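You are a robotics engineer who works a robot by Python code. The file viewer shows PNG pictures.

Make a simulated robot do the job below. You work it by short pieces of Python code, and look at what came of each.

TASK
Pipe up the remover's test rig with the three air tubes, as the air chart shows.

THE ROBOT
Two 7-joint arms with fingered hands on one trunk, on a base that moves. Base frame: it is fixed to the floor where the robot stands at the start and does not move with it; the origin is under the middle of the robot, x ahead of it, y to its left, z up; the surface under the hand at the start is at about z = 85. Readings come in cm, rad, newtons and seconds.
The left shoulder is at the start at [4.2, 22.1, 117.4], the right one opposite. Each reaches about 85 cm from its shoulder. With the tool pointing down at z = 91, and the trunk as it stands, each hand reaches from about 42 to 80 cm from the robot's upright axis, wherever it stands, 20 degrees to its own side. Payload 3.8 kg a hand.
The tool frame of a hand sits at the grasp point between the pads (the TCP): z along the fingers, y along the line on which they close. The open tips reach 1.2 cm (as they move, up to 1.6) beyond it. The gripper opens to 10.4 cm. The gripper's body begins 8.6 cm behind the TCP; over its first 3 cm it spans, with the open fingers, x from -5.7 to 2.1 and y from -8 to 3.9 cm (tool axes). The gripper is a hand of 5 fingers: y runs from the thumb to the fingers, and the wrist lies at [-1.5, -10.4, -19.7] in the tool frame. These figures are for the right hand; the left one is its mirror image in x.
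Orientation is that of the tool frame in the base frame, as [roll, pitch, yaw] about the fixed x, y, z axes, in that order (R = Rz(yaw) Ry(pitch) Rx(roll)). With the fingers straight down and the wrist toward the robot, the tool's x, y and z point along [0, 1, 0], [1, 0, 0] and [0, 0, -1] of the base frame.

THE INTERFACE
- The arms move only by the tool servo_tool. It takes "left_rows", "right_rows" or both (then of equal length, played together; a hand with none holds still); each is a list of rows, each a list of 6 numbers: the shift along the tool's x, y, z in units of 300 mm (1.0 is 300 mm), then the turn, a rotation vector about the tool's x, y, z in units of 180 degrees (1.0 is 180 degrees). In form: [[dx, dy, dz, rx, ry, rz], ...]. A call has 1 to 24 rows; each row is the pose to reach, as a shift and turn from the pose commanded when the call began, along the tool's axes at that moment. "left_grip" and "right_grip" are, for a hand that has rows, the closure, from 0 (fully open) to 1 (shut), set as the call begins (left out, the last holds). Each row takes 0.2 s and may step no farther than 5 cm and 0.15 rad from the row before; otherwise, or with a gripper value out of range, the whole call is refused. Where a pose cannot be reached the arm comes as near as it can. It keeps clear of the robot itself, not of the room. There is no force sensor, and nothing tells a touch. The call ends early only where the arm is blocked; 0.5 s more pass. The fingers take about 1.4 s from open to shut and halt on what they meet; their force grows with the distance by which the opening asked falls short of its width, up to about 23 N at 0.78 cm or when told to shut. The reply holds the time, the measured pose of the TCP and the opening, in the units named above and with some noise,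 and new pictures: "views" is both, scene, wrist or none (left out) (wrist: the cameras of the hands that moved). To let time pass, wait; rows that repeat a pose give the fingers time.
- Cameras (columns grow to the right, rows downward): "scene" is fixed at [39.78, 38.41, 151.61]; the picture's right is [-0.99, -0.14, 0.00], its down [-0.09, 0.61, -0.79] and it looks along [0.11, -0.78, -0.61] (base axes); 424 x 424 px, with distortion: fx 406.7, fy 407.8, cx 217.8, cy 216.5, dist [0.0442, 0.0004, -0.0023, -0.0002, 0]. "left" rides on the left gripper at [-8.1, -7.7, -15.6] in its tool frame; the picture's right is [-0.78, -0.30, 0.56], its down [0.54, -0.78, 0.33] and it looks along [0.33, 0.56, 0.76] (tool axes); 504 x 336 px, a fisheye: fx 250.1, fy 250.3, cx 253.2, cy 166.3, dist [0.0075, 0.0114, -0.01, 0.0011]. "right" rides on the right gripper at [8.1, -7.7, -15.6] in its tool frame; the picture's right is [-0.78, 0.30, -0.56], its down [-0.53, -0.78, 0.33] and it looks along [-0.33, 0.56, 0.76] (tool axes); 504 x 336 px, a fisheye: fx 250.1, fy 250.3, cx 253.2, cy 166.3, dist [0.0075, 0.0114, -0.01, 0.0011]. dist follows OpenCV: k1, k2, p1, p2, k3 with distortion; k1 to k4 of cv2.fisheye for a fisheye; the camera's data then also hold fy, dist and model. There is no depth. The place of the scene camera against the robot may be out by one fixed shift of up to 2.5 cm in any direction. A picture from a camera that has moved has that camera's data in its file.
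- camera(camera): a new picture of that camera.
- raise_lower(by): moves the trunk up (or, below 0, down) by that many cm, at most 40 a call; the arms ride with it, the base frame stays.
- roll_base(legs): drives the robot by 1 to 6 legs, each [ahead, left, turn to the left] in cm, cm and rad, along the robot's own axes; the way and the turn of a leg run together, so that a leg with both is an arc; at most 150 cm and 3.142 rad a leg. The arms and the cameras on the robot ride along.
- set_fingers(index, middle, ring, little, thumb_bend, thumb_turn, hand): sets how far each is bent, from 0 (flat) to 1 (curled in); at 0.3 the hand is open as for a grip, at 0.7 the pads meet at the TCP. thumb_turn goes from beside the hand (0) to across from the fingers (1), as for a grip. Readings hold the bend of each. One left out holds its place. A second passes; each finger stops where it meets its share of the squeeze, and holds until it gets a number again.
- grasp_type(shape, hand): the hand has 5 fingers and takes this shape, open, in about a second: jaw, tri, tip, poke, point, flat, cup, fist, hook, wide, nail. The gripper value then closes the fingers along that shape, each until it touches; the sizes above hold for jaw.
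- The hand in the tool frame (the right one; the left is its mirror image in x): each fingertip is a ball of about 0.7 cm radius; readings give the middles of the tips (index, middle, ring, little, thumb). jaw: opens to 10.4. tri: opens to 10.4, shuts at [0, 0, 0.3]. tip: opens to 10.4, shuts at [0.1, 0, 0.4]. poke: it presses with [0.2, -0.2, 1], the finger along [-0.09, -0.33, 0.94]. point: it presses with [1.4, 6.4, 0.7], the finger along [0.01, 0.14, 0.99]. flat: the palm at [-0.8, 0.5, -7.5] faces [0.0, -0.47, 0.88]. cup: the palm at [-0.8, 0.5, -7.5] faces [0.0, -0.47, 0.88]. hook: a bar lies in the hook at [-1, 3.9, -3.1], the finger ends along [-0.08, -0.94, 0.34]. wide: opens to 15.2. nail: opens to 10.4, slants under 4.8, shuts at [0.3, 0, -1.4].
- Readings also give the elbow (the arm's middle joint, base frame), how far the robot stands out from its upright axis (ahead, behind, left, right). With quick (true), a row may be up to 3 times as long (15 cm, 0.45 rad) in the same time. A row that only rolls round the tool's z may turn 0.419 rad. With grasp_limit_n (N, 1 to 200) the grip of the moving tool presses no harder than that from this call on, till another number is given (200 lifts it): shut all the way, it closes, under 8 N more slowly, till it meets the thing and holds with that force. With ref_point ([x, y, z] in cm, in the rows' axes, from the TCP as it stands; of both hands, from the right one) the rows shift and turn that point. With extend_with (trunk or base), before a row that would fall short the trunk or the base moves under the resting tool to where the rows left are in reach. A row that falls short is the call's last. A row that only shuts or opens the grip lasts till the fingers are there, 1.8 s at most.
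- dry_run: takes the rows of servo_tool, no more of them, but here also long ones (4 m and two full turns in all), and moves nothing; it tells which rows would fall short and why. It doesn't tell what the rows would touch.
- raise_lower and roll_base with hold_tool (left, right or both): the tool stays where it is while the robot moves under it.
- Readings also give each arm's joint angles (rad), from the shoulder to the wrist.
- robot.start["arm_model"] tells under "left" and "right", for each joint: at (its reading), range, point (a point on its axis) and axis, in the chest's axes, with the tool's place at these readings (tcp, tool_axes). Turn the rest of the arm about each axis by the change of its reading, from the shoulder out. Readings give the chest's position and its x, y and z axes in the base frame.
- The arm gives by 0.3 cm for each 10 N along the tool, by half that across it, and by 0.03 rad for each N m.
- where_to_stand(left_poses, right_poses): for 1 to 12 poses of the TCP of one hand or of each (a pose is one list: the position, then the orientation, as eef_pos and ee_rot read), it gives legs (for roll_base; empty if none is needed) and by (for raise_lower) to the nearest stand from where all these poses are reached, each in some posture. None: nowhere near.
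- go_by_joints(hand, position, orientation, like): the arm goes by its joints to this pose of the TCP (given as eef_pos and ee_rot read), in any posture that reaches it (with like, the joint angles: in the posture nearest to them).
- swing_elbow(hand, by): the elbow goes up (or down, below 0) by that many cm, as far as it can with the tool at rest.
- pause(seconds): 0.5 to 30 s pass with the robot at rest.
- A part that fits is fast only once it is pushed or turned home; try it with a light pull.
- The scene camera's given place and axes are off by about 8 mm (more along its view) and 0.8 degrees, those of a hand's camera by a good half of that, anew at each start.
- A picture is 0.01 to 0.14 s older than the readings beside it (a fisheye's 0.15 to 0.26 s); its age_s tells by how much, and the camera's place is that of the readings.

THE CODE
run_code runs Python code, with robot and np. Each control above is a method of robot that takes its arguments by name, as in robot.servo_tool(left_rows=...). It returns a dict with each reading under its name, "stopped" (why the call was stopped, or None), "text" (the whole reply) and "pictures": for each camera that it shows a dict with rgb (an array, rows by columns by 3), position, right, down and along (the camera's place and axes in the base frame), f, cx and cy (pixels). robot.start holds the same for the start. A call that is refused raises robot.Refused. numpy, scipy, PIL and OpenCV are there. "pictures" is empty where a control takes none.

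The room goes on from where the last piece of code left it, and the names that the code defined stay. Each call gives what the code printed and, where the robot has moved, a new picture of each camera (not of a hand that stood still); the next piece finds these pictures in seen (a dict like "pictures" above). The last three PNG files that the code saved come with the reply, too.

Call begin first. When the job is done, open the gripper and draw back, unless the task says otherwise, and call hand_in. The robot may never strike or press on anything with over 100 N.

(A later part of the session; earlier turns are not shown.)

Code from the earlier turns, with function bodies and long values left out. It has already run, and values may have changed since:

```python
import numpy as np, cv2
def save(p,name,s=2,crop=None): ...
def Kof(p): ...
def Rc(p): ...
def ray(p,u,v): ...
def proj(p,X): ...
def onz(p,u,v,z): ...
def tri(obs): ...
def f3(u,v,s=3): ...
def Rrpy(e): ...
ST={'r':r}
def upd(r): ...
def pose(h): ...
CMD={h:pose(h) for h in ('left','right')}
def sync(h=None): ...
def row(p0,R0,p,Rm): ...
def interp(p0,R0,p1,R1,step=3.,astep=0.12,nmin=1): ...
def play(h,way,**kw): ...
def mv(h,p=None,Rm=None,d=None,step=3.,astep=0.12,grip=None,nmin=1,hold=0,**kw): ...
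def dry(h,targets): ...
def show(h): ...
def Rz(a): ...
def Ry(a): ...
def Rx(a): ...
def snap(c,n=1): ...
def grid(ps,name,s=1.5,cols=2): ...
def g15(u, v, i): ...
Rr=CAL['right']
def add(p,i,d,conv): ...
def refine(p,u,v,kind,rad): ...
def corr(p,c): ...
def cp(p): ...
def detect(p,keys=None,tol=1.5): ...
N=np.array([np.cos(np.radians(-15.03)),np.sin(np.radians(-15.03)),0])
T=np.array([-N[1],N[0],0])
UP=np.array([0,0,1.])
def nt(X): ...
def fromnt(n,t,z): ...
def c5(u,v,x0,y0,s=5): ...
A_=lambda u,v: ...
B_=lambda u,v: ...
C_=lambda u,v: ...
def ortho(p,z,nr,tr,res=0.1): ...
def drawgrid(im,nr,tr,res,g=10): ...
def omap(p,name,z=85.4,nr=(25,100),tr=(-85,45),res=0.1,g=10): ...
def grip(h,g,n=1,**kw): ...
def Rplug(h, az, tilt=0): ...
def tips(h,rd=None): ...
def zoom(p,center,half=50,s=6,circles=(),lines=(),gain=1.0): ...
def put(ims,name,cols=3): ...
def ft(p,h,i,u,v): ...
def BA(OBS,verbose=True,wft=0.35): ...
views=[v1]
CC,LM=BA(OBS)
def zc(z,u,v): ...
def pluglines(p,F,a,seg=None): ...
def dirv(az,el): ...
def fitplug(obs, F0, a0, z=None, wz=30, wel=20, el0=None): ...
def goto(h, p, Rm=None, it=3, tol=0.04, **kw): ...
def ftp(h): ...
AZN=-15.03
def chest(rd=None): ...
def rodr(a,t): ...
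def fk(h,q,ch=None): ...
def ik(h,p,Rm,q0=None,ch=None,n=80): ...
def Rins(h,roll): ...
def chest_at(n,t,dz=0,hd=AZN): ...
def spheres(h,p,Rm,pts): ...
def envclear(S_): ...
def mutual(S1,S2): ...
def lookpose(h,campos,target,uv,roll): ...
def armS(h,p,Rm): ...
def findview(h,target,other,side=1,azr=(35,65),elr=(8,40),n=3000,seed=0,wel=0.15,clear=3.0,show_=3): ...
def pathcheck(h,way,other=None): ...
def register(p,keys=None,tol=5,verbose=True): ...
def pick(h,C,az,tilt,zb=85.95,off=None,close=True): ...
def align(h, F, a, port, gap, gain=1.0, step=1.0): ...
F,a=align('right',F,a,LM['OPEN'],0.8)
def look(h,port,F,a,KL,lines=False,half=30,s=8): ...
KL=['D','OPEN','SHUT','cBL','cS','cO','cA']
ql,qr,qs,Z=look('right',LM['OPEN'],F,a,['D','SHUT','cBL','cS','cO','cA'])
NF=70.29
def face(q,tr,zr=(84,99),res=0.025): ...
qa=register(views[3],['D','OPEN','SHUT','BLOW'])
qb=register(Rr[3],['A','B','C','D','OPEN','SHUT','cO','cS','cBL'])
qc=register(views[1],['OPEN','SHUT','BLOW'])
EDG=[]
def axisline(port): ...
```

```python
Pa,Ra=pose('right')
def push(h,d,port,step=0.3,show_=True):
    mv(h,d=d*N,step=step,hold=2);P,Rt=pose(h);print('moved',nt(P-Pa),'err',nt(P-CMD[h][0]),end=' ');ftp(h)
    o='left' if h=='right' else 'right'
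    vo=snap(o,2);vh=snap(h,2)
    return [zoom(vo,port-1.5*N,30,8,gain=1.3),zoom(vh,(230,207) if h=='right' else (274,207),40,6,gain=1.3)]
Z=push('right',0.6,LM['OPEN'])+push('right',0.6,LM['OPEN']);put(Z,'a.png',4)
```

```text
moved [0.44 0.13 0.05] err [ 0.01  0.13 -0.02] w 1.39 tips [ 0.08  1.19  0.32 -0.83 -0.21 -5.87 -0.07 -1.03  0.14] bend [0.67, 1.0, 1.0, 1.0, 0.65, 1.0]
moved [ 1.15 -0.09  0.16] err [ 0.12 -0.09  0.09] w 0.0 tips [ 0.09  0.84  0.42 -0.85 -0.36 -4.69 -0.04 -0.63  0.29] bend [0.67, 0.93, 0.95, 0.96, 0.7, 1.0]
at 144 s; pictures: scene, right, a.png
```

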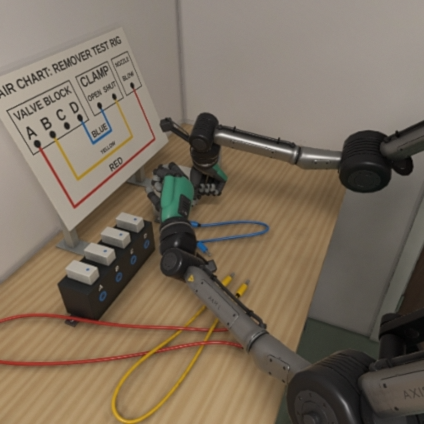

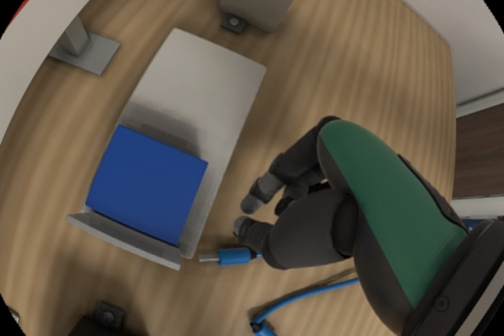

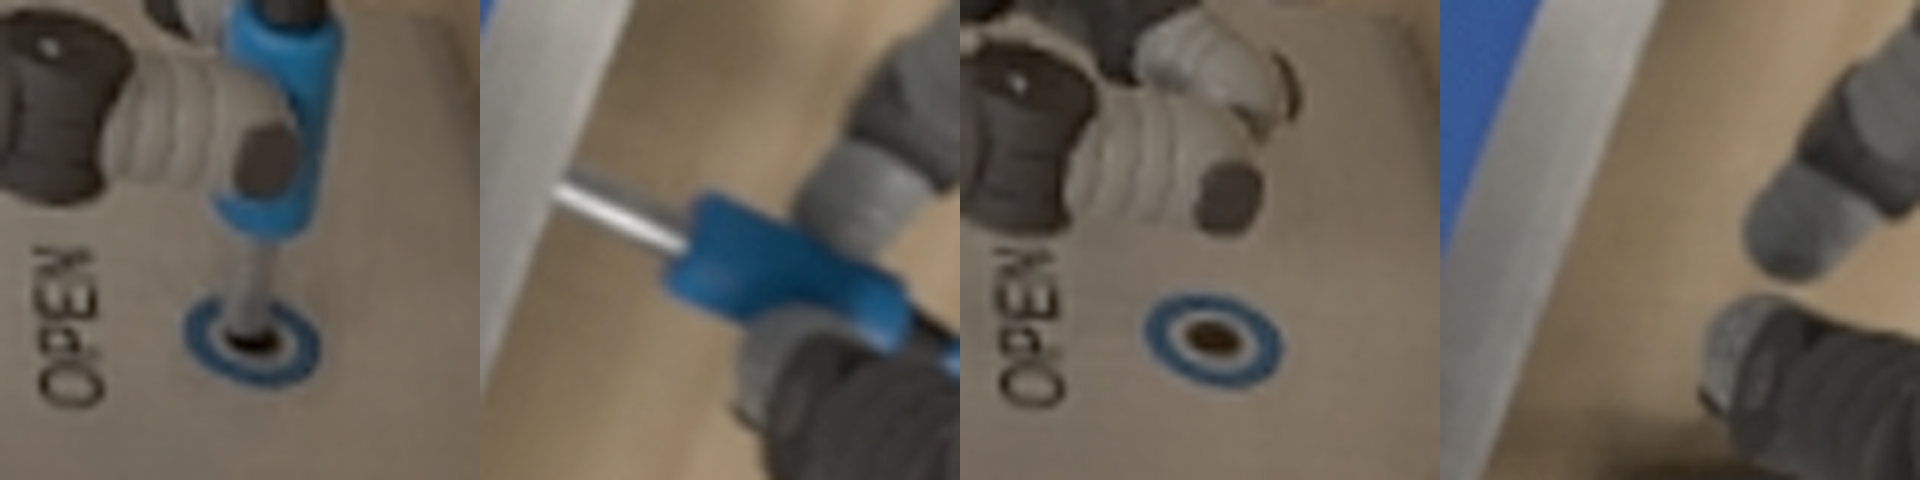

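```python
mv('right',d=-4*N+1*UP,step=1.5,grip=0.72,hold=1)
P0_=CMD['right'][0].copy()
np.set_printoptions(precision=3)
for st,nn in [(0.05,8),(0.15,8),(0.4,4)]:
  for i in range(nn):
    mv('right',d=st*N);r=ST['r'];print(st,nt(pose('right')[0]-CMD['right'][0]),np.array(r['right_joint angles']),r['time'])
np.set_printoptions(precision=2)
mv('right',P0_)
```

```text
0.05 [0.106 0.052 0.14 ] [ 0.559  0.272 -0.314  1.386  0.059 -1.773  1.913] 145.7
0.05 [ 0.111 -0.036  0.07 ] [ 0.562  0.271 -0.314  1.381  0.058 -1.772  1.913] 146.3
0.05 [-0.016 -0.057  0.09 ] [ 0.56   0.271 -0.314  1.381  0.058 -1.772  1.913] 146.6
0.05 [ 0.104  0.04  -0.01 ] [ 0.565  0.271 -0.314  1.372  0.058 -1.768  1.911] 147.0
0.05 [ 0.054  0.04  -0.01 ] [ 0.565  0.271 -0.314  1.372  0.058 -1.768  1.911] 147.3
0.05 [ 0.14  -0.079  0.05 ] [ 0.569  0.269 -0.314  1.368  0.058 -1.768  1.911] 147.8
0.05 [0.101 0.111 0.12 ] [ 0.571  0.269 -0.314  1.368  0.058 -1.768  1.911] 148.3
0.05 [0.061 0.113 0.12 ] [ 0.571  0.267 -0.314  1.368  0.058 -1.768  1.911] 148.6
0.15 [ 0.1   -0.012  0.22 ] [ 0.578  0.265 -0.316  1.358  0.058 -1.766  1.909] 149.2
0.15 [0.034 0.021 0.13 ] [ 0.581  0.264 -0.316  1.349  0.058 -1.761  1.908] 149.7
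0.15 [0.129 0.035 0.18 ] [ 0.586  0.262 -0.316  1.34   0.056 -1.759  1.908] 150.3
0.15 [0.197 0.032 0.14 ] [ 0.597  0.258 -0.318  1.328  0.054 -1.754  1.906] 151.1
0.15 [ 0.282 -0.071  0.31 ] [ 0.602  0.258 -0.318  1.321  0.054 -1.752  1.904] 151.6
0.15 [ 0.092 -0.04   0.27 ] [ 0.606  0.255 -0.318  1.312  0.054 -1.751  1.904] 152.1
0.15 [0.217 0.096 0.1  ] [ 0.611  0.253 -0.319  1.302  0.052 -1.745  1.904] 152.7
0.15 [ 0.243 -0.023  0.21 ] [ 0.618  0.251 -0.319  1.295  0.052 -1.744  1.902] 153.2
0.4 [0.108 0.11  0.23 ] [ 0.63   0.246 -0.321  1.274  0.051 -1.735  1.901] 153.7
0.4 [ 0.131 -0.076  0.18 ] [ 0.644  0.243 -0.321  1.25   0.051 -1.726  1.897] 154.5
0.4 [0.102 0.044 0.14 ] [ 0.661  0.234 -0.325  1.222  0.047 -1.716  1.895] 155.1
0.4 [ 0.227 -0.022  0.1  ] [ 0.677  0.229 -0.326  1.194  0.045 -1.707  1.894] 155.6
at 157 s; pictures: scene, right
```

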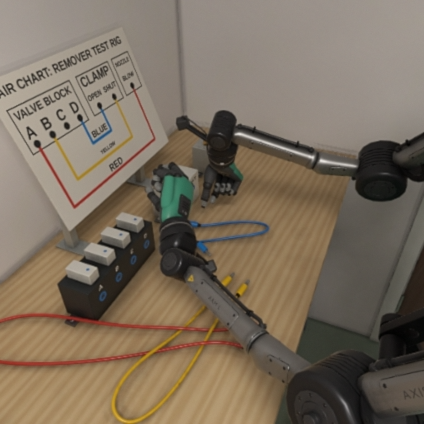

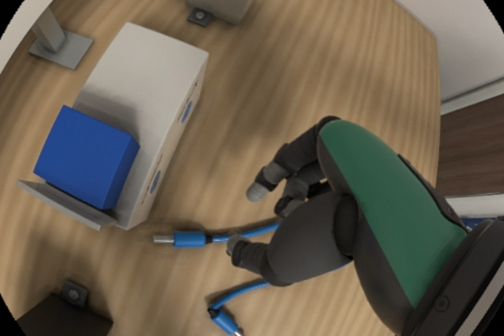

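```python
def track(im0,im1,c,half=12):
    a=cv2.cvtColor(im0,cv2.COLOR_RGB2GRAY).astype(np.float32);b=cv2.cvtColor(im1,cv2.COLOR_RGB2GRAY).astype(np.float32)
    x,y=int(round(c[0])),int(round(c[1]));tp=a[y-half:y+half,x-half:x+half]
    m=cv2.matchTemplate(b,tp,cv2.TM_CCOEFF_NORMED);Rr_=30;x0,y0=max(0,x-half-Rr_),max(0,y-half-Rr_)
    sub=m[y0:y-half+Rr_,x0:x-half+Rr_];j,i=np.unravel_index(sub.argmax(),sub.shape)
    W=np.array([[1,0,x0+i],[0,1,y0+j]],np.float32)
    _,W=cv2.findTransformECC(tp,b,W,cv2.MOTION_TRANSLATION,(3,50,1e-5),None,1)
    return np.array([W[0,2]-(x-half),W[1,2]-(y-half)])
upd(robot.pause(seconds=0.5))
l0=snap('left',2);r0=snap('right',2);ql0=cp(l0);qr0=cp(r0);Xth=tips('right')[4];cth=proj(ql0,Xth);Xp=onz(qr0,190,238,86);Pr0=pose('right')[0];Pc0=CMD['right'][0].copy()
def jac(q,X): return np.array([proj(q,X+0.1*e)-proj(q,X) for e in (N,T,UP)]).T/0.1
Jm=np.vstack([jac(ql0,Xth),-jac(qr0,Xp)])
for st in [0.1]*6+[0.3]*4:
    mv('right',d=st*N,hold=2);l1=snap('left',2);r1=snap('right',2)
    d=np.r_[track(l0['rgb'],l1['rgb'],cth,8),track(r0['rgb'],r1['rgb'],(190,238),20)]
    x=np.linalg.lstsq(Jm,d,rcond=None)[0];print('cmd',nt(CMD['right'][0]-Pc0),'read',nt(pose('right')[0]-Pr0),'seen',x,'res',Jm@x-d)
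mv('right',P0_)
```

```text
cmd [ 0.1 -0.   0. ] read [ 0.18  0.07 -0.13] seen [ 0.13  0.04 -0.03] res [-0.    0.08 -0.09  0.01]
cmd [ 0.2 -0.   0. ] read [ 0.19  0.05 -0.11] seen [ 0.26  0.08 -0.05] res [-0.    0.15 -0.17  0.02]
cmd [ 0.3 -0.   0. ] read [ 0.24 -0.06 -0.22] seen [ 0.32 -0.   -0.1 ] res [-0.01  0.22 -0.24  0.02]
cmd [ 0.4 -0.   0. ] read [ 0.41 -0.   -0.18] seen [ 0.43  0.01 -0.02] res [-0.    0.14 -0.15  0.02]
cmd [ 0.5 -0.   0. ] read [ 0.59 -0.05 -0.09] seen [0.53 0.05 0.04] res [-0.    0.15 -0.17  0.02]
cmd [ 0.6 -0.   0. ] read [ 0.65 -0.04 -0.1 ] seen [ 0.67 -0.01 -0.01] res [-0.01  0.18 -0.2   0.02]
cmd [ 0.9 -0.   0. ] read [ 0.97  0.08 -0.17] seen [ 0.93 -0.02 -0.03] res [-0.    0.16 -0.18  0.02]
cmd [ 1.2 -0.   0. ] read [ 1.21 -0.05 -0.28] seen [ 1.23  0.   -0.11] res [-0.01  0.31 -0.35  0.04]
cmd [ 1.5 -0.   0. ] read [ 1.47  0.03 -0.21] seen [ 1.53  0.07 -0.18] res [-0.    0.17 -0.19  0.02]
cmd [ 1.8 -0.   0. ] read [ 1.91  0.07 -0.11] seen [ 1.84  0.04 -0.06] res [-0.    0.01 -0.02  0.  ]
at 165 s; pictures: scene
```

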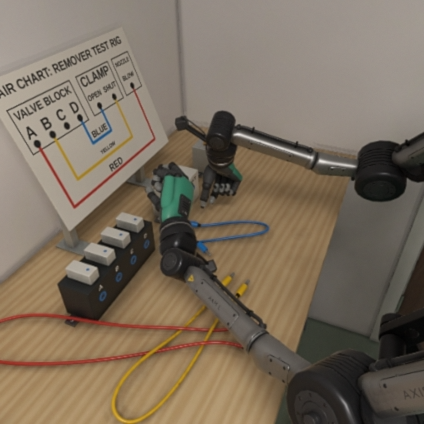

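```python
upd(robot.pause(seconds=0.5))
vl=snap('left',3);vr=snap('right',3);ql=register(vl,KL);qr=register(vr,['OPEN','SHUT'])
Z=[zoom(ql,Xp,35,10,gain=1.3),zoom(qr,Xp,35,10,gain=1.3)];put(Z,'a.png');print(nt(Xp))
```

```text
reg left {'D': (0.0, -0.0), 'OPEN': (-0.1, 0.1), 'SHUT': (0.3, -0.2), 'cBL': (-0.1, 0.1), 'cS': (0.1, 0.0), 'cO': (-0.1, 0.1), 'cA': (-0.0, -0.1)} shift nt [ 0.07 -0.11  0.16] rot [-0.19 -0.17  0.08]
reg right {'OPEN': (6.0, 0.1), 'SHUT': (-0.0, -0.1)} shift nt [0.   0.26 0.74] rot [ 0.01  0.01 -0.08]
[ 66.01 -22.71  86.  ]
at 166 s; pictures: scene, a.png
```

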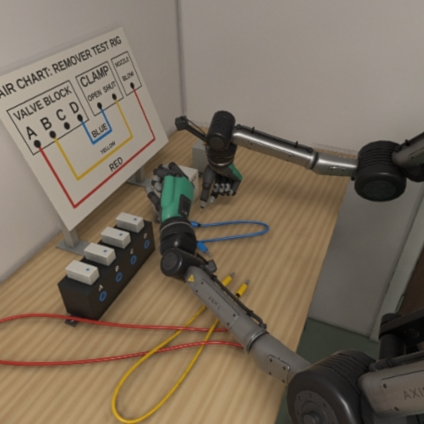

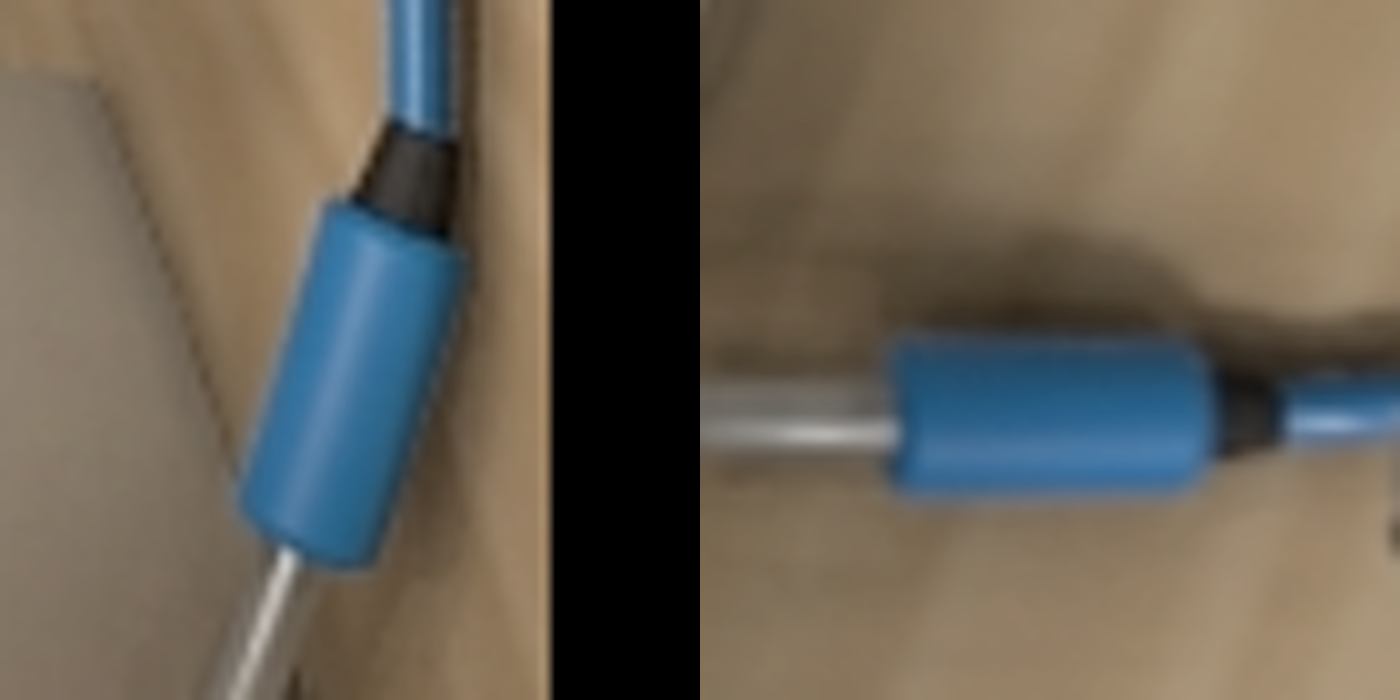

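```python
qr=cp(vr);qr['done']=1;Z[1]=zoom(qr,(190,238),35,10);z1=zoom(register(vr,['OPEN','SHUT'],verbose=False),Xp,35,10)
F,a=fitplug([(ql,0,*zc(Z[0],308,535)),(ql,-2.75,*zc(Z[0],397,235)),(ql,-3.5,*zc(Z[0],424,133)),(qr,0,*zc(z1,897-700,418)),(qr,-2.75,*zc(z1,1203-700,415)),(qr,-3.5,*zc(z1,1283-700,412))],Xp,N)
put([zoom(ql,F-a,35,10,lines=pluglines(ql,F,a)),zoom(qr,F-a,35,10,lines=pluglines(qr,F,a))],'a.png')
```

```text
F [ 59.3  -38.71  86.28] nt [ 67.31 -22.    86.28] az,el [ 4.46 10.86] res [ 0.02 -0.33  0.35 -2.   -0.15 -0.75 -0.68  0.15 -1.33  0.21 -1.49  0.34]
at 166 s; pictures: a.png
```

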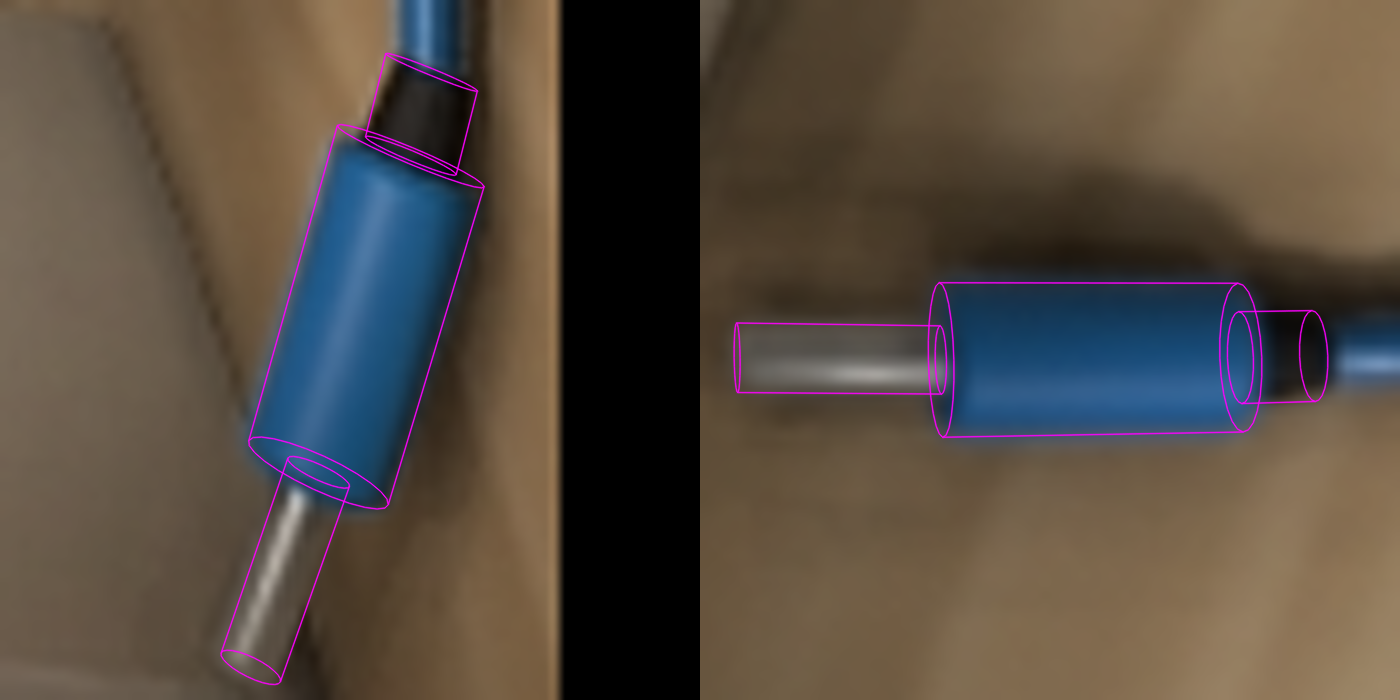

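```python
PL_view=(CMD['left'][0].copy(),CMD['left'][1].copy())
def pick3(h,F,a,s=-1.35,tilt=None,zmid=85.88,g=0.74):
    az=np.degrees(np.arctan2(a[1],a[0]));el=np.degrees(np.arcsin(a[2]));tilt=el+2 if tilt is None else tilt
    Rg=Rplug(h,az,tilt);sx=1 if h=='right' else -1
    G=F+s*a-Rg@np.array([0,0,0.35]);G[2]=zmid-(Rg@np.array([-0.9*sx,0,0.42]))[2]
    return G,Rg
G,Rg=pick3('right',F,a)
oth2=armS('right',G,Rg)
P,Rl=CMD['left'];q,e,mg,pts=ik('left',P,Rl);print(mutual(spheres('left',P,Rl,pts),oth2))
mv('left',d=5*T-1*N,step=2)
upd(robot.grasp_type(shape='tri',hand='right'));grip('right',0.74)
pathcheck('right',[(G+3*UP,Rg),(G,Rg)])
mv('right',G+3*UP-0.0*N,Rg,step=1.5,astep=0.08,hold=2)
vr=snap('right',2);vl=snap('left',2)
put([zoom(vl,F+2*UP,70,5,gain=1.3),zoom(vr,F-a,50,7,lines=pluglines(vr,F,a))],'a.png')
```

```text
ik right 0.00 0.53 [ 0.53  0.18 -0.5   1.25 -0.28 -1.48  1.71]
-4.09664088492584
path: ikerr 0.00 margin 0.30 env -2.3 mutual 0.9
at 172 s; pictures: scene, right, left, a.png
```

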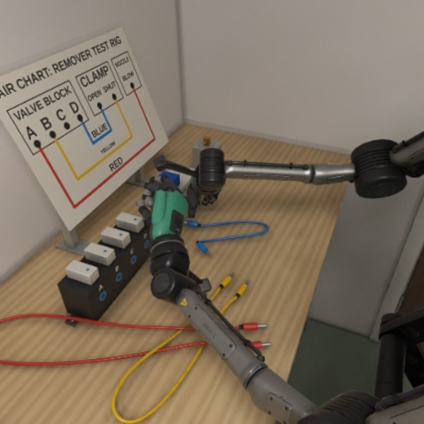

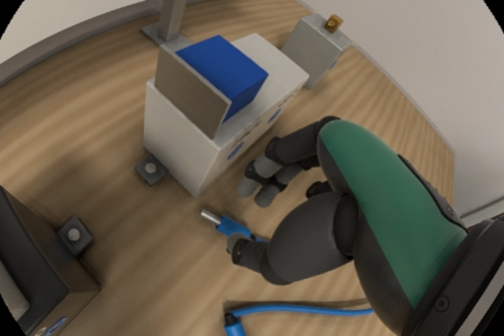

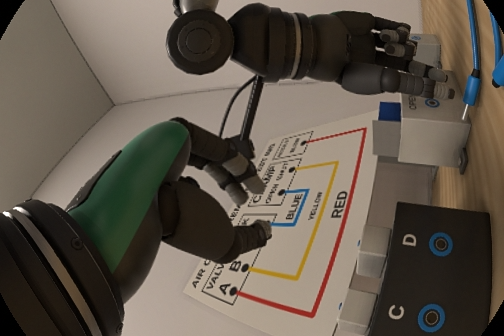

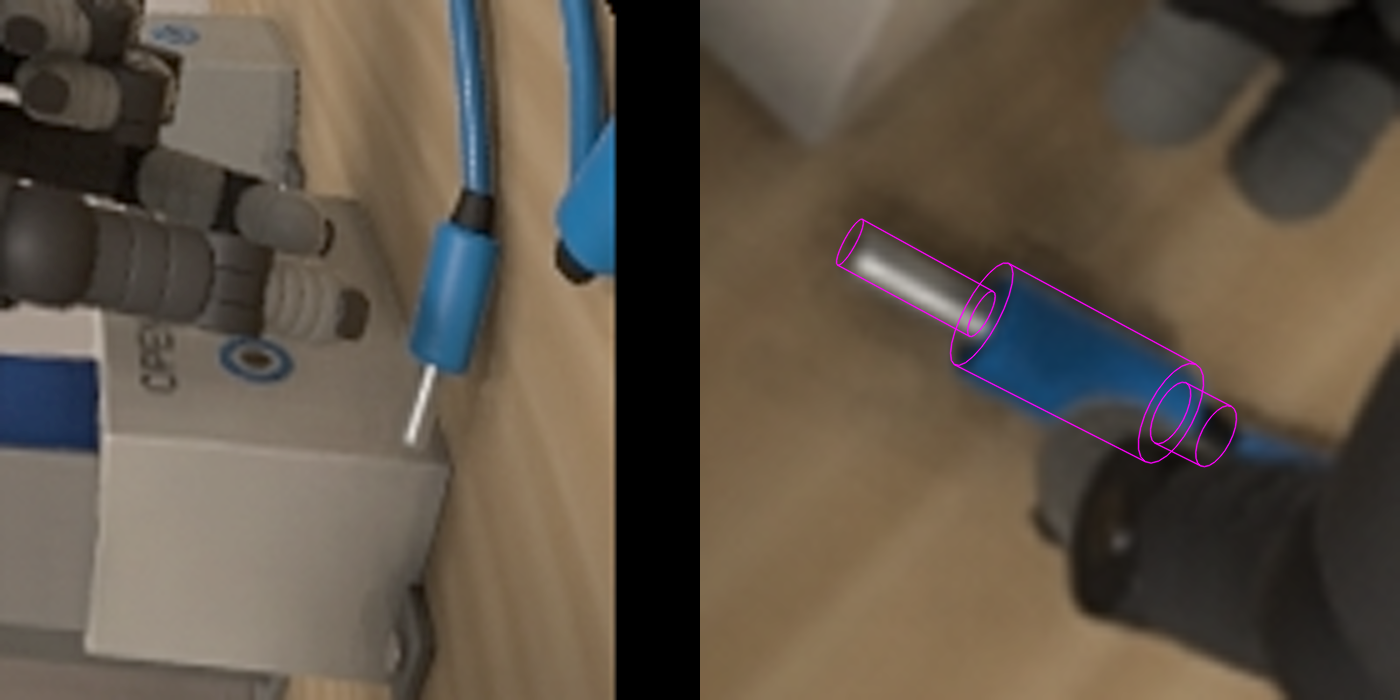

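```python
mv('left',d=2*T)
G2=G+0.12*T-0.05*N
for dz in [1.2,0.4,0.0]:
    mv('right',G2+dz*UP,step=0.6,hold=1);print(nt(tips('right')[[0,1,4]]).ravel());ftp('right')
vr=snap('right',2);vl=snap('left',2)
put([zoom(vl,F-a,35,10,gain=1.3),zoom(vr,(235,215),50,7,gain=1.3)],'a.png')
```

```text
[ 67.4  -23.96  87.74  65.77 -24.63  87.24  65.17 -20.42  87.62]
w 2.59 tips [ 0.92  2.02  0.36 -0.91  2.11  0.45 -0.02 -2.06  0.26] bend [0.59, 0.6, 0.95, 0.96, 0.6, 1.0]
[ 67.59 -23.81  87.05  65.96 -24.48  86.56  65.36 -20.27  86.94]
w 2.59 tips [ 0.92  2.02  0.36 -0.91  2.11  0.45 -0.02 -2.06  0.26] bend [0.59, 0.6, 0.95, 0.96, 0.6, 1.0]
[ 67.53 -23.82  86.5   65.89 -24.48  86.    65.3  -20.27  86.38]
w 2.59 tips [ 0.92  2.02  0.36 -0.91  2.11  0.45 -0.02 -2.06  0.26] bend [0.59, 0.6, 0.95, 0.96, 0.6, 1.0]
at 175 s; pictures: scene, right, left, a.png
```

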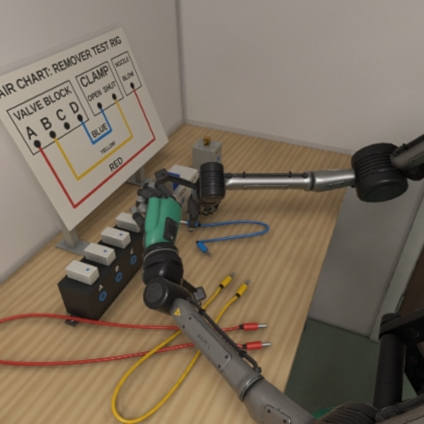

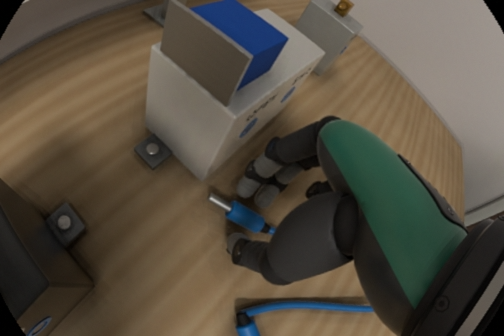

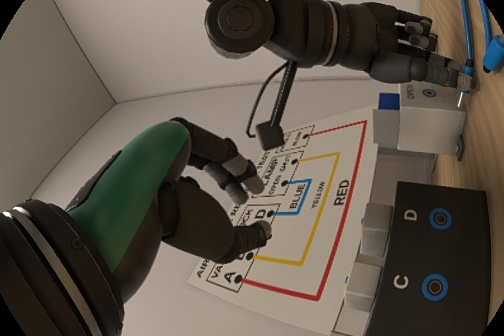

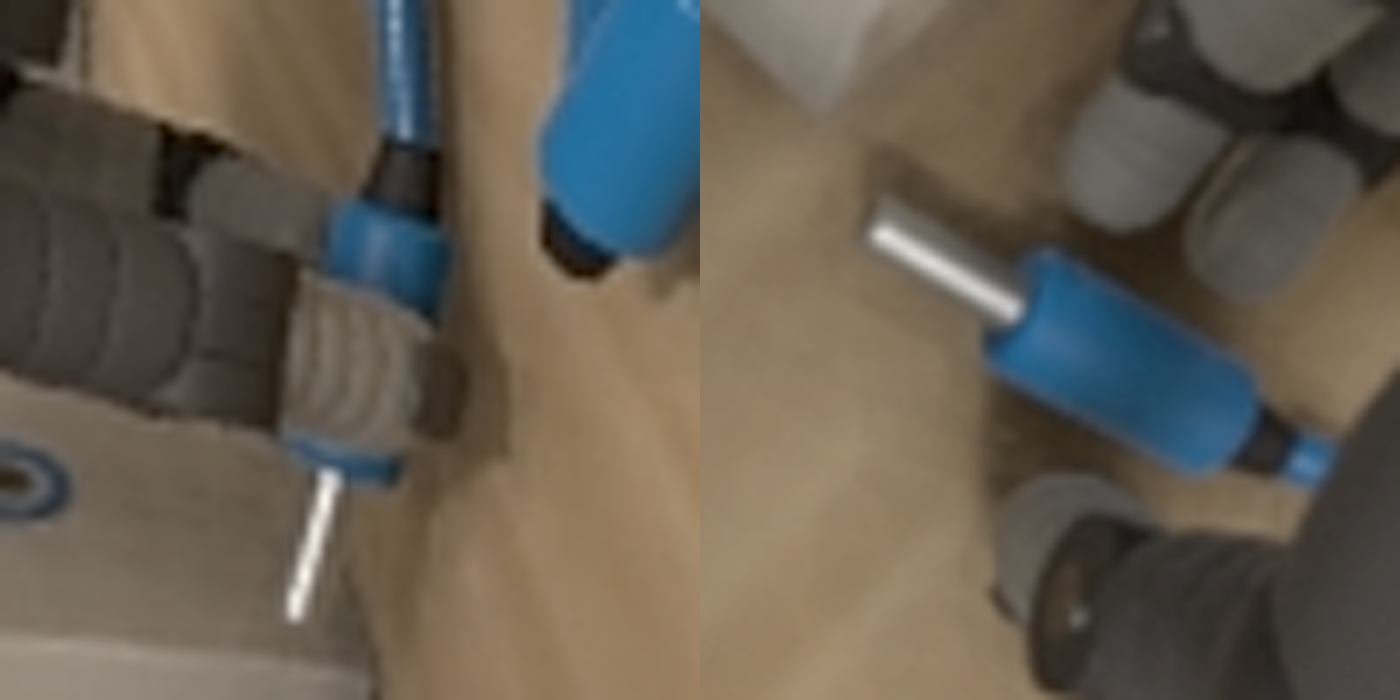

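```python
mv('right',d=-0.25*UP-0.05*a,hold=1);print(nt(tips('right')[[0,1,4]]).ravel());ftp('right')
grip('right',0.84);grip('right',1.0,3);ftp('right')
va=snap('right',2)
mv('right',d=3.5*UP-1.5*N,step=0.8,hold=2);ftp('right')
vb=snap('right',2)
Rr0=rodr(N,np.radians(15))@Rplug('right',AZN,2)
mv('right',LM['OPEN']-6.5*N+0.3*UP,Rr0,step=1.5,astep=0.08,hold=2);ftp('right')
pathcheck('left',[PL_view])
mv('left',PL_view[0]+1*T,PL_view[1],step=2,hold=2);ftp('right')
vl=snap('left',3);vr=snap('right',3);ql=register(vl,['D','OPEN','cBL','cS','cO','cA'])
Z=[zoom(ql,LM['OPEN']-5.5*N,35,10,gain=1.3),zoom(vr,(232,207),35,10,gain=1.3),zoom(va,(232,207),35,10),zoom(vb,(232,207),35,10)];put(Z,'a.png',2)
```

```text
[ 67.61 -23.92  86.29  65.97 -24.58  85.8   65.38 -20.38  86.18]
w 2.59 tips [ 0.92  2.02  0.36 -0.91  2.11  0.45 -0.02 -2.06  0.26] bend [0.59, 0.6, 0.95, 0.96, 0.6, 1.0]
w 1.27 tips [ 0.87  1.21  0.31 -0.81  1.32  0.32  0.14 -0.98  0.12] bend [0.67, 0.66, 1.0, 1.0, 0.65, 1.0]
w 1.27 tips [ 0.87  1.21  0.31 -0.81  1.32  0.32  0.14 -0.98  0.12] bend [0.67, 0.66, 1.0, 1.0, 0.65, 1.0]
w 1.27 tips [ 0.87  1.21  0.31 -0.92  1.3   0.28  0.14 -0.98  0.12] bend [0.67, 0.67, 1.0, 1.0, 0.65, 1.0]
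path: ikerr 0.00 margin 0.44 env 3.1 mutual 2.9
w 1.27 tips [ 0.87  1.21  0.31 -0.92  1.3   0.28  0.14 -0.98  0.12] bend [0.67, 0.67, 1.0, 1.0, 0.65, 1.0]
reg left {'D': (0.0, 0.0), 'OPEN': (-0.1, -0.0), 'cBL': (-0.1, -0.1), 'cS': (0.3, 0.1), 'cO': (-0.1, 0.1), 'cA': (-0.0, -0.1)} shift nt [-0.07  0.02  0.17] rot [ 0.02 -0.12 -0.04]
at 182 s; pictures: scene, right, left, a.png
```

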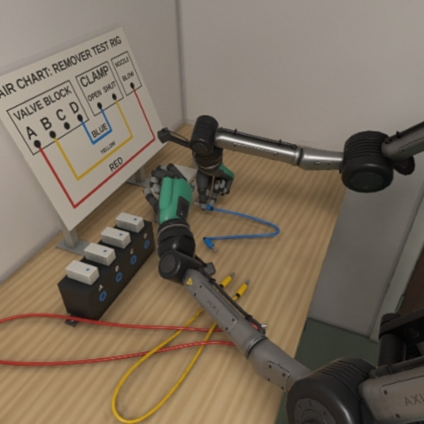

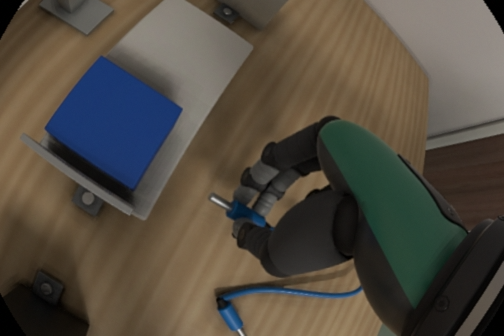

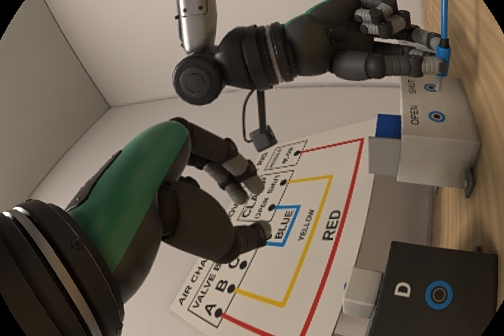

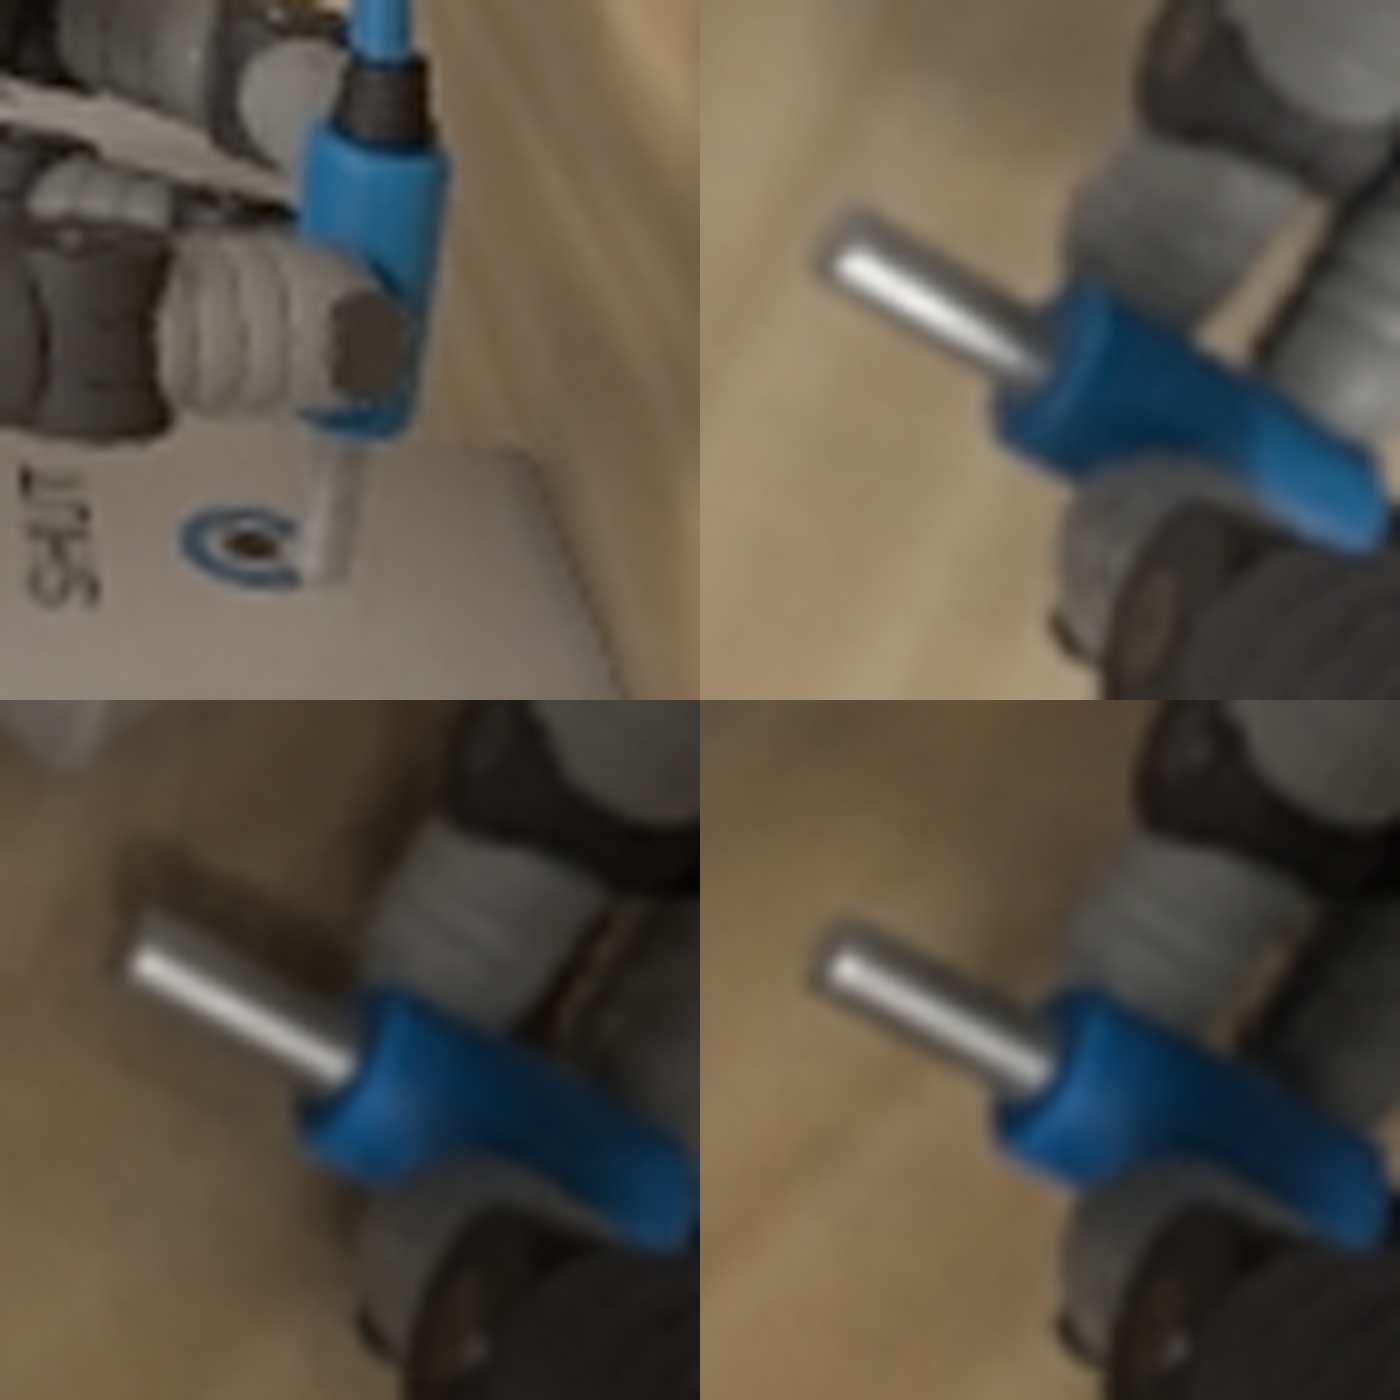

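```python
F,a=fitplug([(ql,1.5,*zc(Z[0],325,560)),(ql,0,*zc(Z[0],352,408)),(ql,-3.5,*zc(Z[0],387,62)),(vr,1.5,*zc(Z[1],858-700,247)),(vr,0,*zc(Z[1],1052-700,362))],LM['OPEN']-5*N,N)
P,Rt=pose('right');print('in tool',(F-P)@Rt,a@Rt)
F,a=align('right',F,a,LM['OPEN'],0.7);ftp('right')
def check(h,port,F,a,KL):
    o='left' if h=='right' else 'right'
    vo=snap(o,3);vh=snap(h,3);qo=register(vo,KL);qh=cp(vh);qh['done']=1
    Z=[zoom(qo,port-1.7*N,27,12,lines=axisline(port),gain=1.4),zoom(qh,port-1.5*N,36,9,lines=EDG+axisline(port),gain=1.2)];put(Z,'a.png');return qo,qh,Z
ql,qr,Z=check('right',LM['OPEN'],F,a,['D','SHUT','cBL','cS','cO','cA'])
```

```text
F [ 56.29 -42.01  89.73] nt [ 65.26 -25.97  89.73] az,el [-17.52   3.95] res [-0.38 -2.59 -0.86 -0.84 -0.07 -0.81 -0.52  0.21 -2.85 -0.12]
in tool [1.39 0.05 0.39] [ 1.    0.03 -0.04]
tip off (n,t,z) [-3.23 -0.08  0.23] dir [-2.48  3.94]
expected tip off [-0.64  0.07  0.09]
w 1.27 tips [ 0.87  1.21  0.31 -0.92  1.3   0.28  0.14 -0.98  0.12] bend [0.67, 0.67, 1.0, 1.0, 0.65, 1.0]
reg left {'D': (0.0, -0.0), 'cBL': (-0.0, 0.0), 'cS': (0.1, -0.0), 'cO': (-0.1, 0.1), 'cA': (-0.0, -0.0)} shift nt [-0.07 -0.1   0.15] rot [-0.   -0.04  0.08]
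at 184 s; pictures: scene, right, a.png
```

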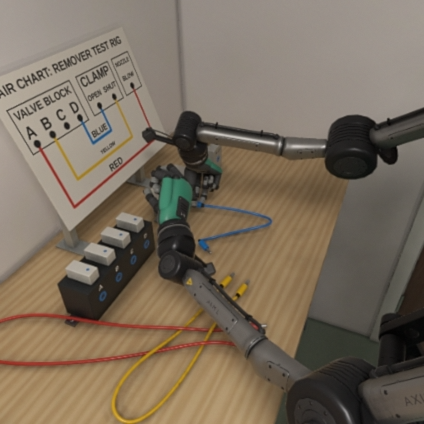

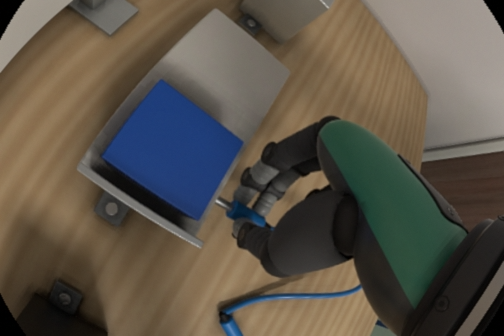

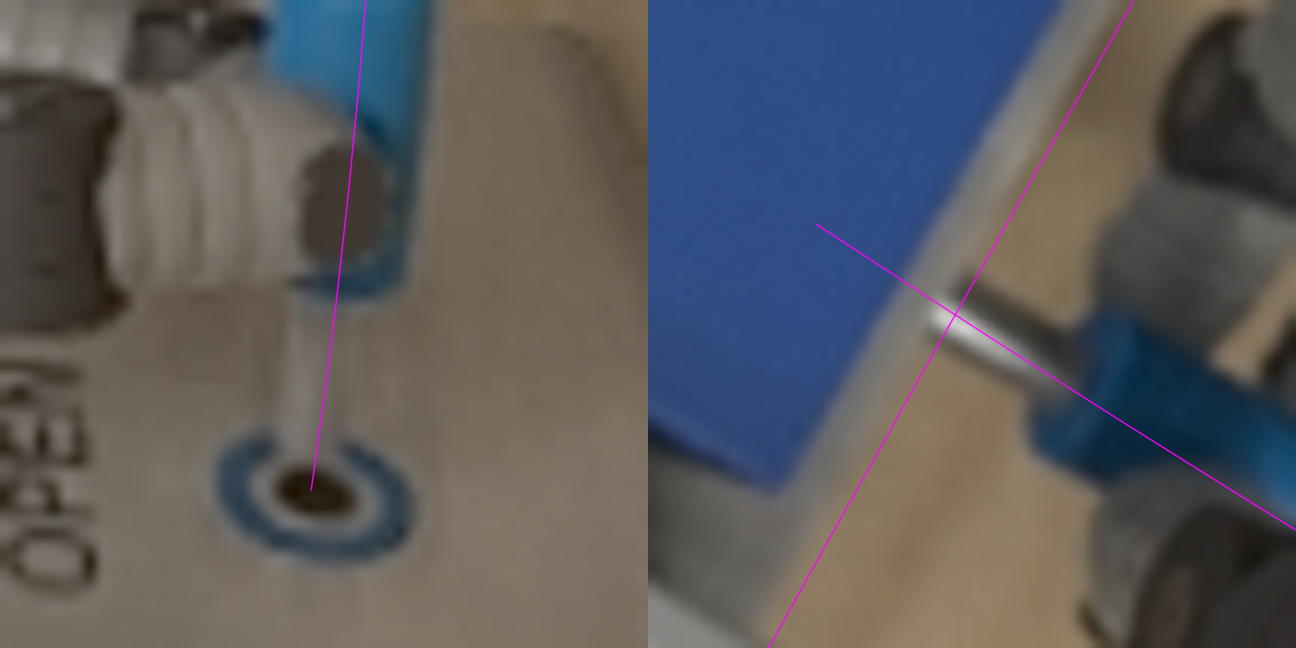

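```python
def creep(h,port,n,st=0.1,thr=0.6,ref=None,every=2,half=18,s=9):
    o='left' if h=='right' else 'right';cx=(246,214) if h=='right' else (258,214)
    ref=ref or snap(h,2);ims=[];P0c=CMD[h][0].copy()
    for i in range(n):
        mv(h,d=st*N,hold=1);vh=snap(h,1)
        try: d=track(ref['rgb'],vh['rgb'],cx,9)
        except Exception as ex: d=np.array([9,9])
        r=ST['r'];tp=np.array(r[h+'_fingertips'])[[0,1,4]]
        print('%.2f'%((CMD[h][0]-P0c)@N),'shift',d,'err',nt(pose(h)[0]-CMD[h][0]),'w',r[h+'_grip_width'],tp.ravel())
        stop=np.hypot(*d)>thr
        if stop or i%every==every-1 or i==n-1: ims.append(zoom(snap(o,2),port-0.9*N,half,s,gain=1.4))
        if stop: break
    ims.append(zoom(vh,cx,half*2,s/2,gain=1.3))
    put(ims,'a.png',4);return ref
mv('right',d=-0.1*UP,hold=2)
ref=creep('right',LM['OPEN'],12)
```

```text
0.10 shift [ 0.01 -0.  ] err [ 0.19 -0.01  0.15] w 1.27 [ 0.87  1.21  0.31 -0.92  1.3   0.28  0.14 -0.98  0.12]
0.20 shift [ 0.   -0.03] err [0.13 0.1  0.09] w 1.27 [ 0.87  1.21  0.31 -0.92  1.3   0.28  0.14 -0.98  0.12]
0.30 shift [0.01 0.27] err [ 0.16 -0.04  0.17] w 1.27 [ 0.87  1.21  0.31 -0.92  1.3   0.28  0.14 -0.98  0.12]
0.40 shift [0.03 0.27] err [ 0.07 -0.03  0.19] w 1.27 [ 0.87  1.21  0.31 -0.92  1.3   0.28  0.14 -0.98  0.12]
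0.50 shift [0.01 0.27] err [ 0.13 -0.06  0.21] w 1.27 [ 0.87  1.21  0.31 -0.92  1.3   0.28  0.14 -0.98  0.12]
0.60 shift [0.01 0.23] err [ 0.05 -0.07  0.16] w 1.27 [ 0.87  1.21  0.31 -0.92  1.3   0.28  0.14 -0.98  0.12]
0.70 shift [0.   0.22] err [0.08 0.01 0.14] w 1.27 [ 0.87  1.21  0.31 -0.92  1.3   0.28  0.14 -0.98  0.12]
0.80 shift [0.01 0.23] err [-0.    0.01  0.1 ] w 1.27 [ 0.87  1.21  0.31 -0.92  1.3   0.28  0.14 -0.98  0.12]
0.90 shift [0.08 0.29] err [0.16 0.04 0.1 ] w 1.27 [ 0.87  1.21  0.31 -0.92  1.3   0.28  0.01 -1.11  0.1 ]
1.00 shift [0.53 1.1 ] err [0.13 0.05 0.23] w 1.21 [ 0.68  1.19  0.22 -0.93  1.16  0.2   0.09 -1.    0.27]
at 192 s; pictures: scene, right, a.png
```

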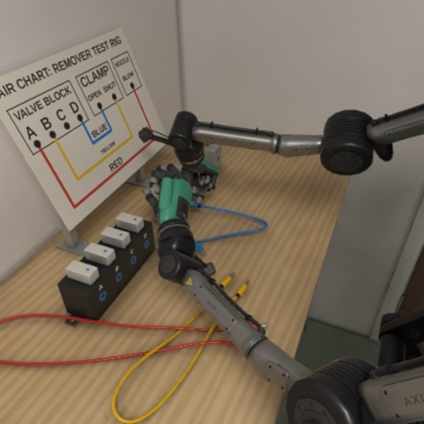

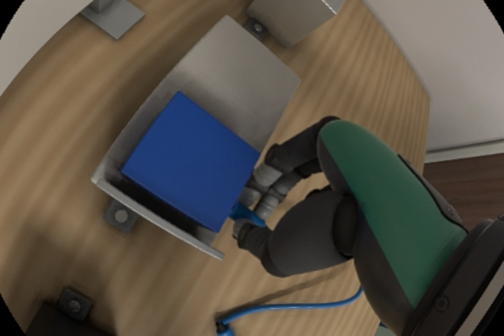

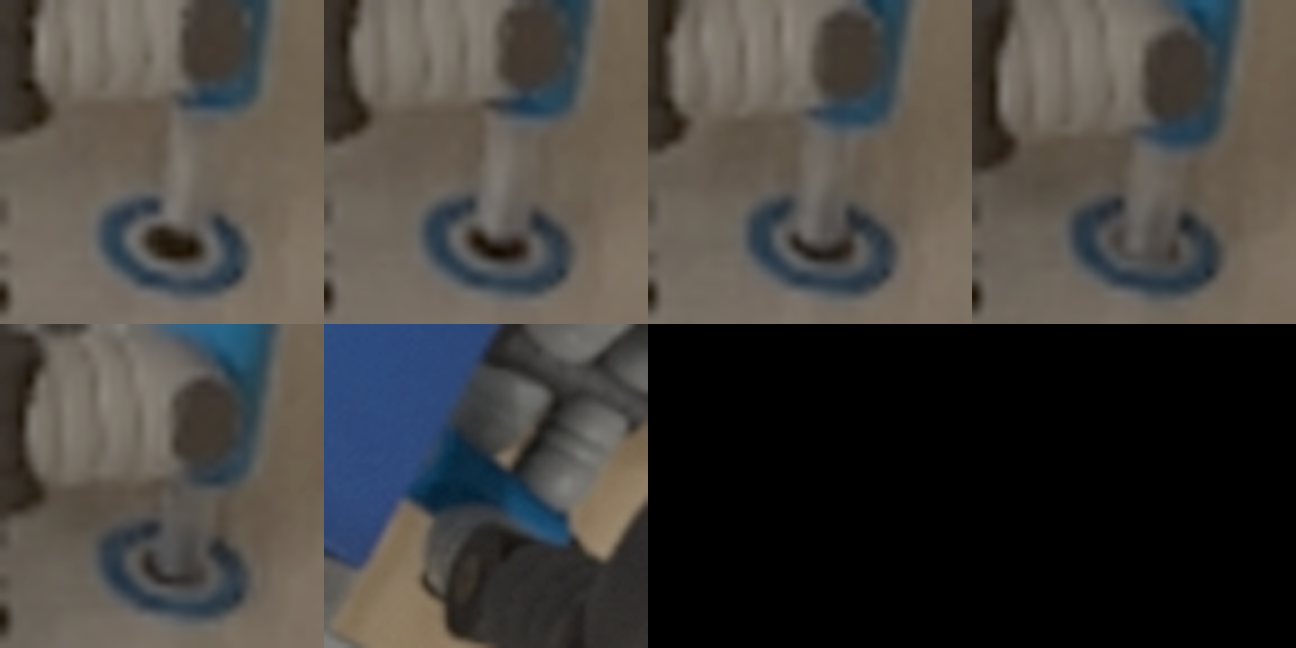

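```python
mv('right',d=-0.35*N,hold=2);ftp('right')
v_a=snap('left',4);q_a=register(v_a,['D','SHUT','cBL','cS','cO','cA'])
P,Ro,pts,_=fk('right',ST['r']['right_joint angles']);oth=spheres('right',P,Ro,pts)
best=findview('left',LM['OPEN'],oth,azr=(55,88),elr=(38,60),wel=0,clear=2.5)
best2=findview('left',LM['OPEN'],oth,azr=(15,32),elr=(5,25),wel=0,clear=2.5)
```

```text
w 1.11 tips [ 0.65  1.17  0.35 -1.    1.04  0.14 -0.06 -0.98  0.11] bend [0.67, 0.69, 1.0, 1.0, 0.66, 1.0]
reg left {'D': (0.0, -0.0), 'cBL': (0.0, 0.0), 'cS': (0.1, -0.0), 'cO': (-0.1, 0.1), 'cA': (-0.0, -0.0)} shift nt [-0.08 -0.11  0.15] rot [-0.01 -0.04  0.08]
score 24.2 tcp [ 78.07 -10.28 103.43] x [ 55.    38.    25.48 440.    35.     1.14] mg 0.44 clear 2.5 [ 1.08  0.03 -1.2   0.96  0.03 -0.47  0.24] toolz [ 0.75  0.1  -0.66]
score 24.9 tcp [ 77.37  -7.58 102.01] x [ 55.    44.08  26.88 440.    35.     0.86] mg 0.41 clear 3.9 [ 1.11  0.01 -1.14  0.94  0.24 -0.71  0.2 ] toolz [ 0.55  0.19 -0.82]
score 25.2 tcp [ 56.   -14.07  92.56] x [ 68.71  49.05  26.61 354.75  38.    -1.6 ] mg 0.21 clear 2.9 [ 0.7  -0.19 -0.46  0.97  0.65 -1.46  1.09] toolz [-0.54 -0.69 -0.48]
score 23.0 tcp [63.59 -8.84 91.01] x [ 22.67  23.9   25.89 362.77  41.36   0.39] mg 0.21 clear 5.7 [ 0.37 -0.19 -0.71  1.3  -0.71 -0.92  0.71] toolz [ 0.42  0.12 -0.9 ]
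score 23.1 tcp [ 63.78 -10.37  91.75] x [ 19.68  20.67  26.1  337.88  49.98   0.49] mg 0.20 clear 6.2 [ 0.39 -0.2  -0.76  1.27 -0.76 -0.88  0.62] toolz [ 0.5   0.19 -0.85]
score 23.7 tcp [ 63.59 -12.14  90.97] x [ 19.88  20.99  26.7  341.09  83.1    0.26] mg 0.20 clear 6.1 [ 0.33 -0.2  -0.7   1.28 -0.77 -0.71  0.77] toolz [ 0.51 -0.01 -0.86]
at 194 s; pictures: scene, right
```

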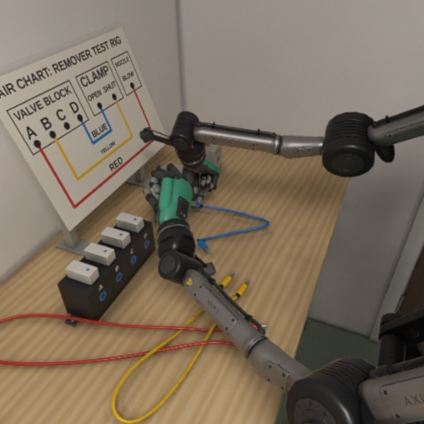

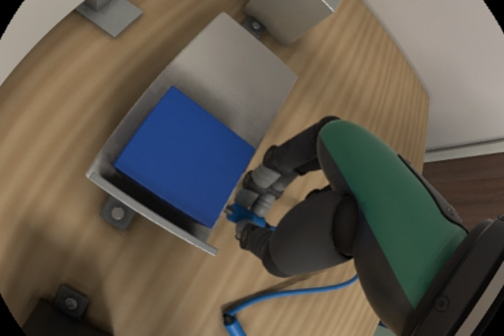

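```python
vr=snap('right',3)
put([zoom(ql,LM['OPEN']-3*N,35,9,gain=1.4),zoom(q_a,LM['OPEN']-3*N,35,9,gain=1.4),zoom(ref,(246,207),35,9,gain=1.3),zoom(vr,(246,207),35,9,gain=1.3)],'a.png',2)
```

```text
at 194 s; pictures: a.png
```

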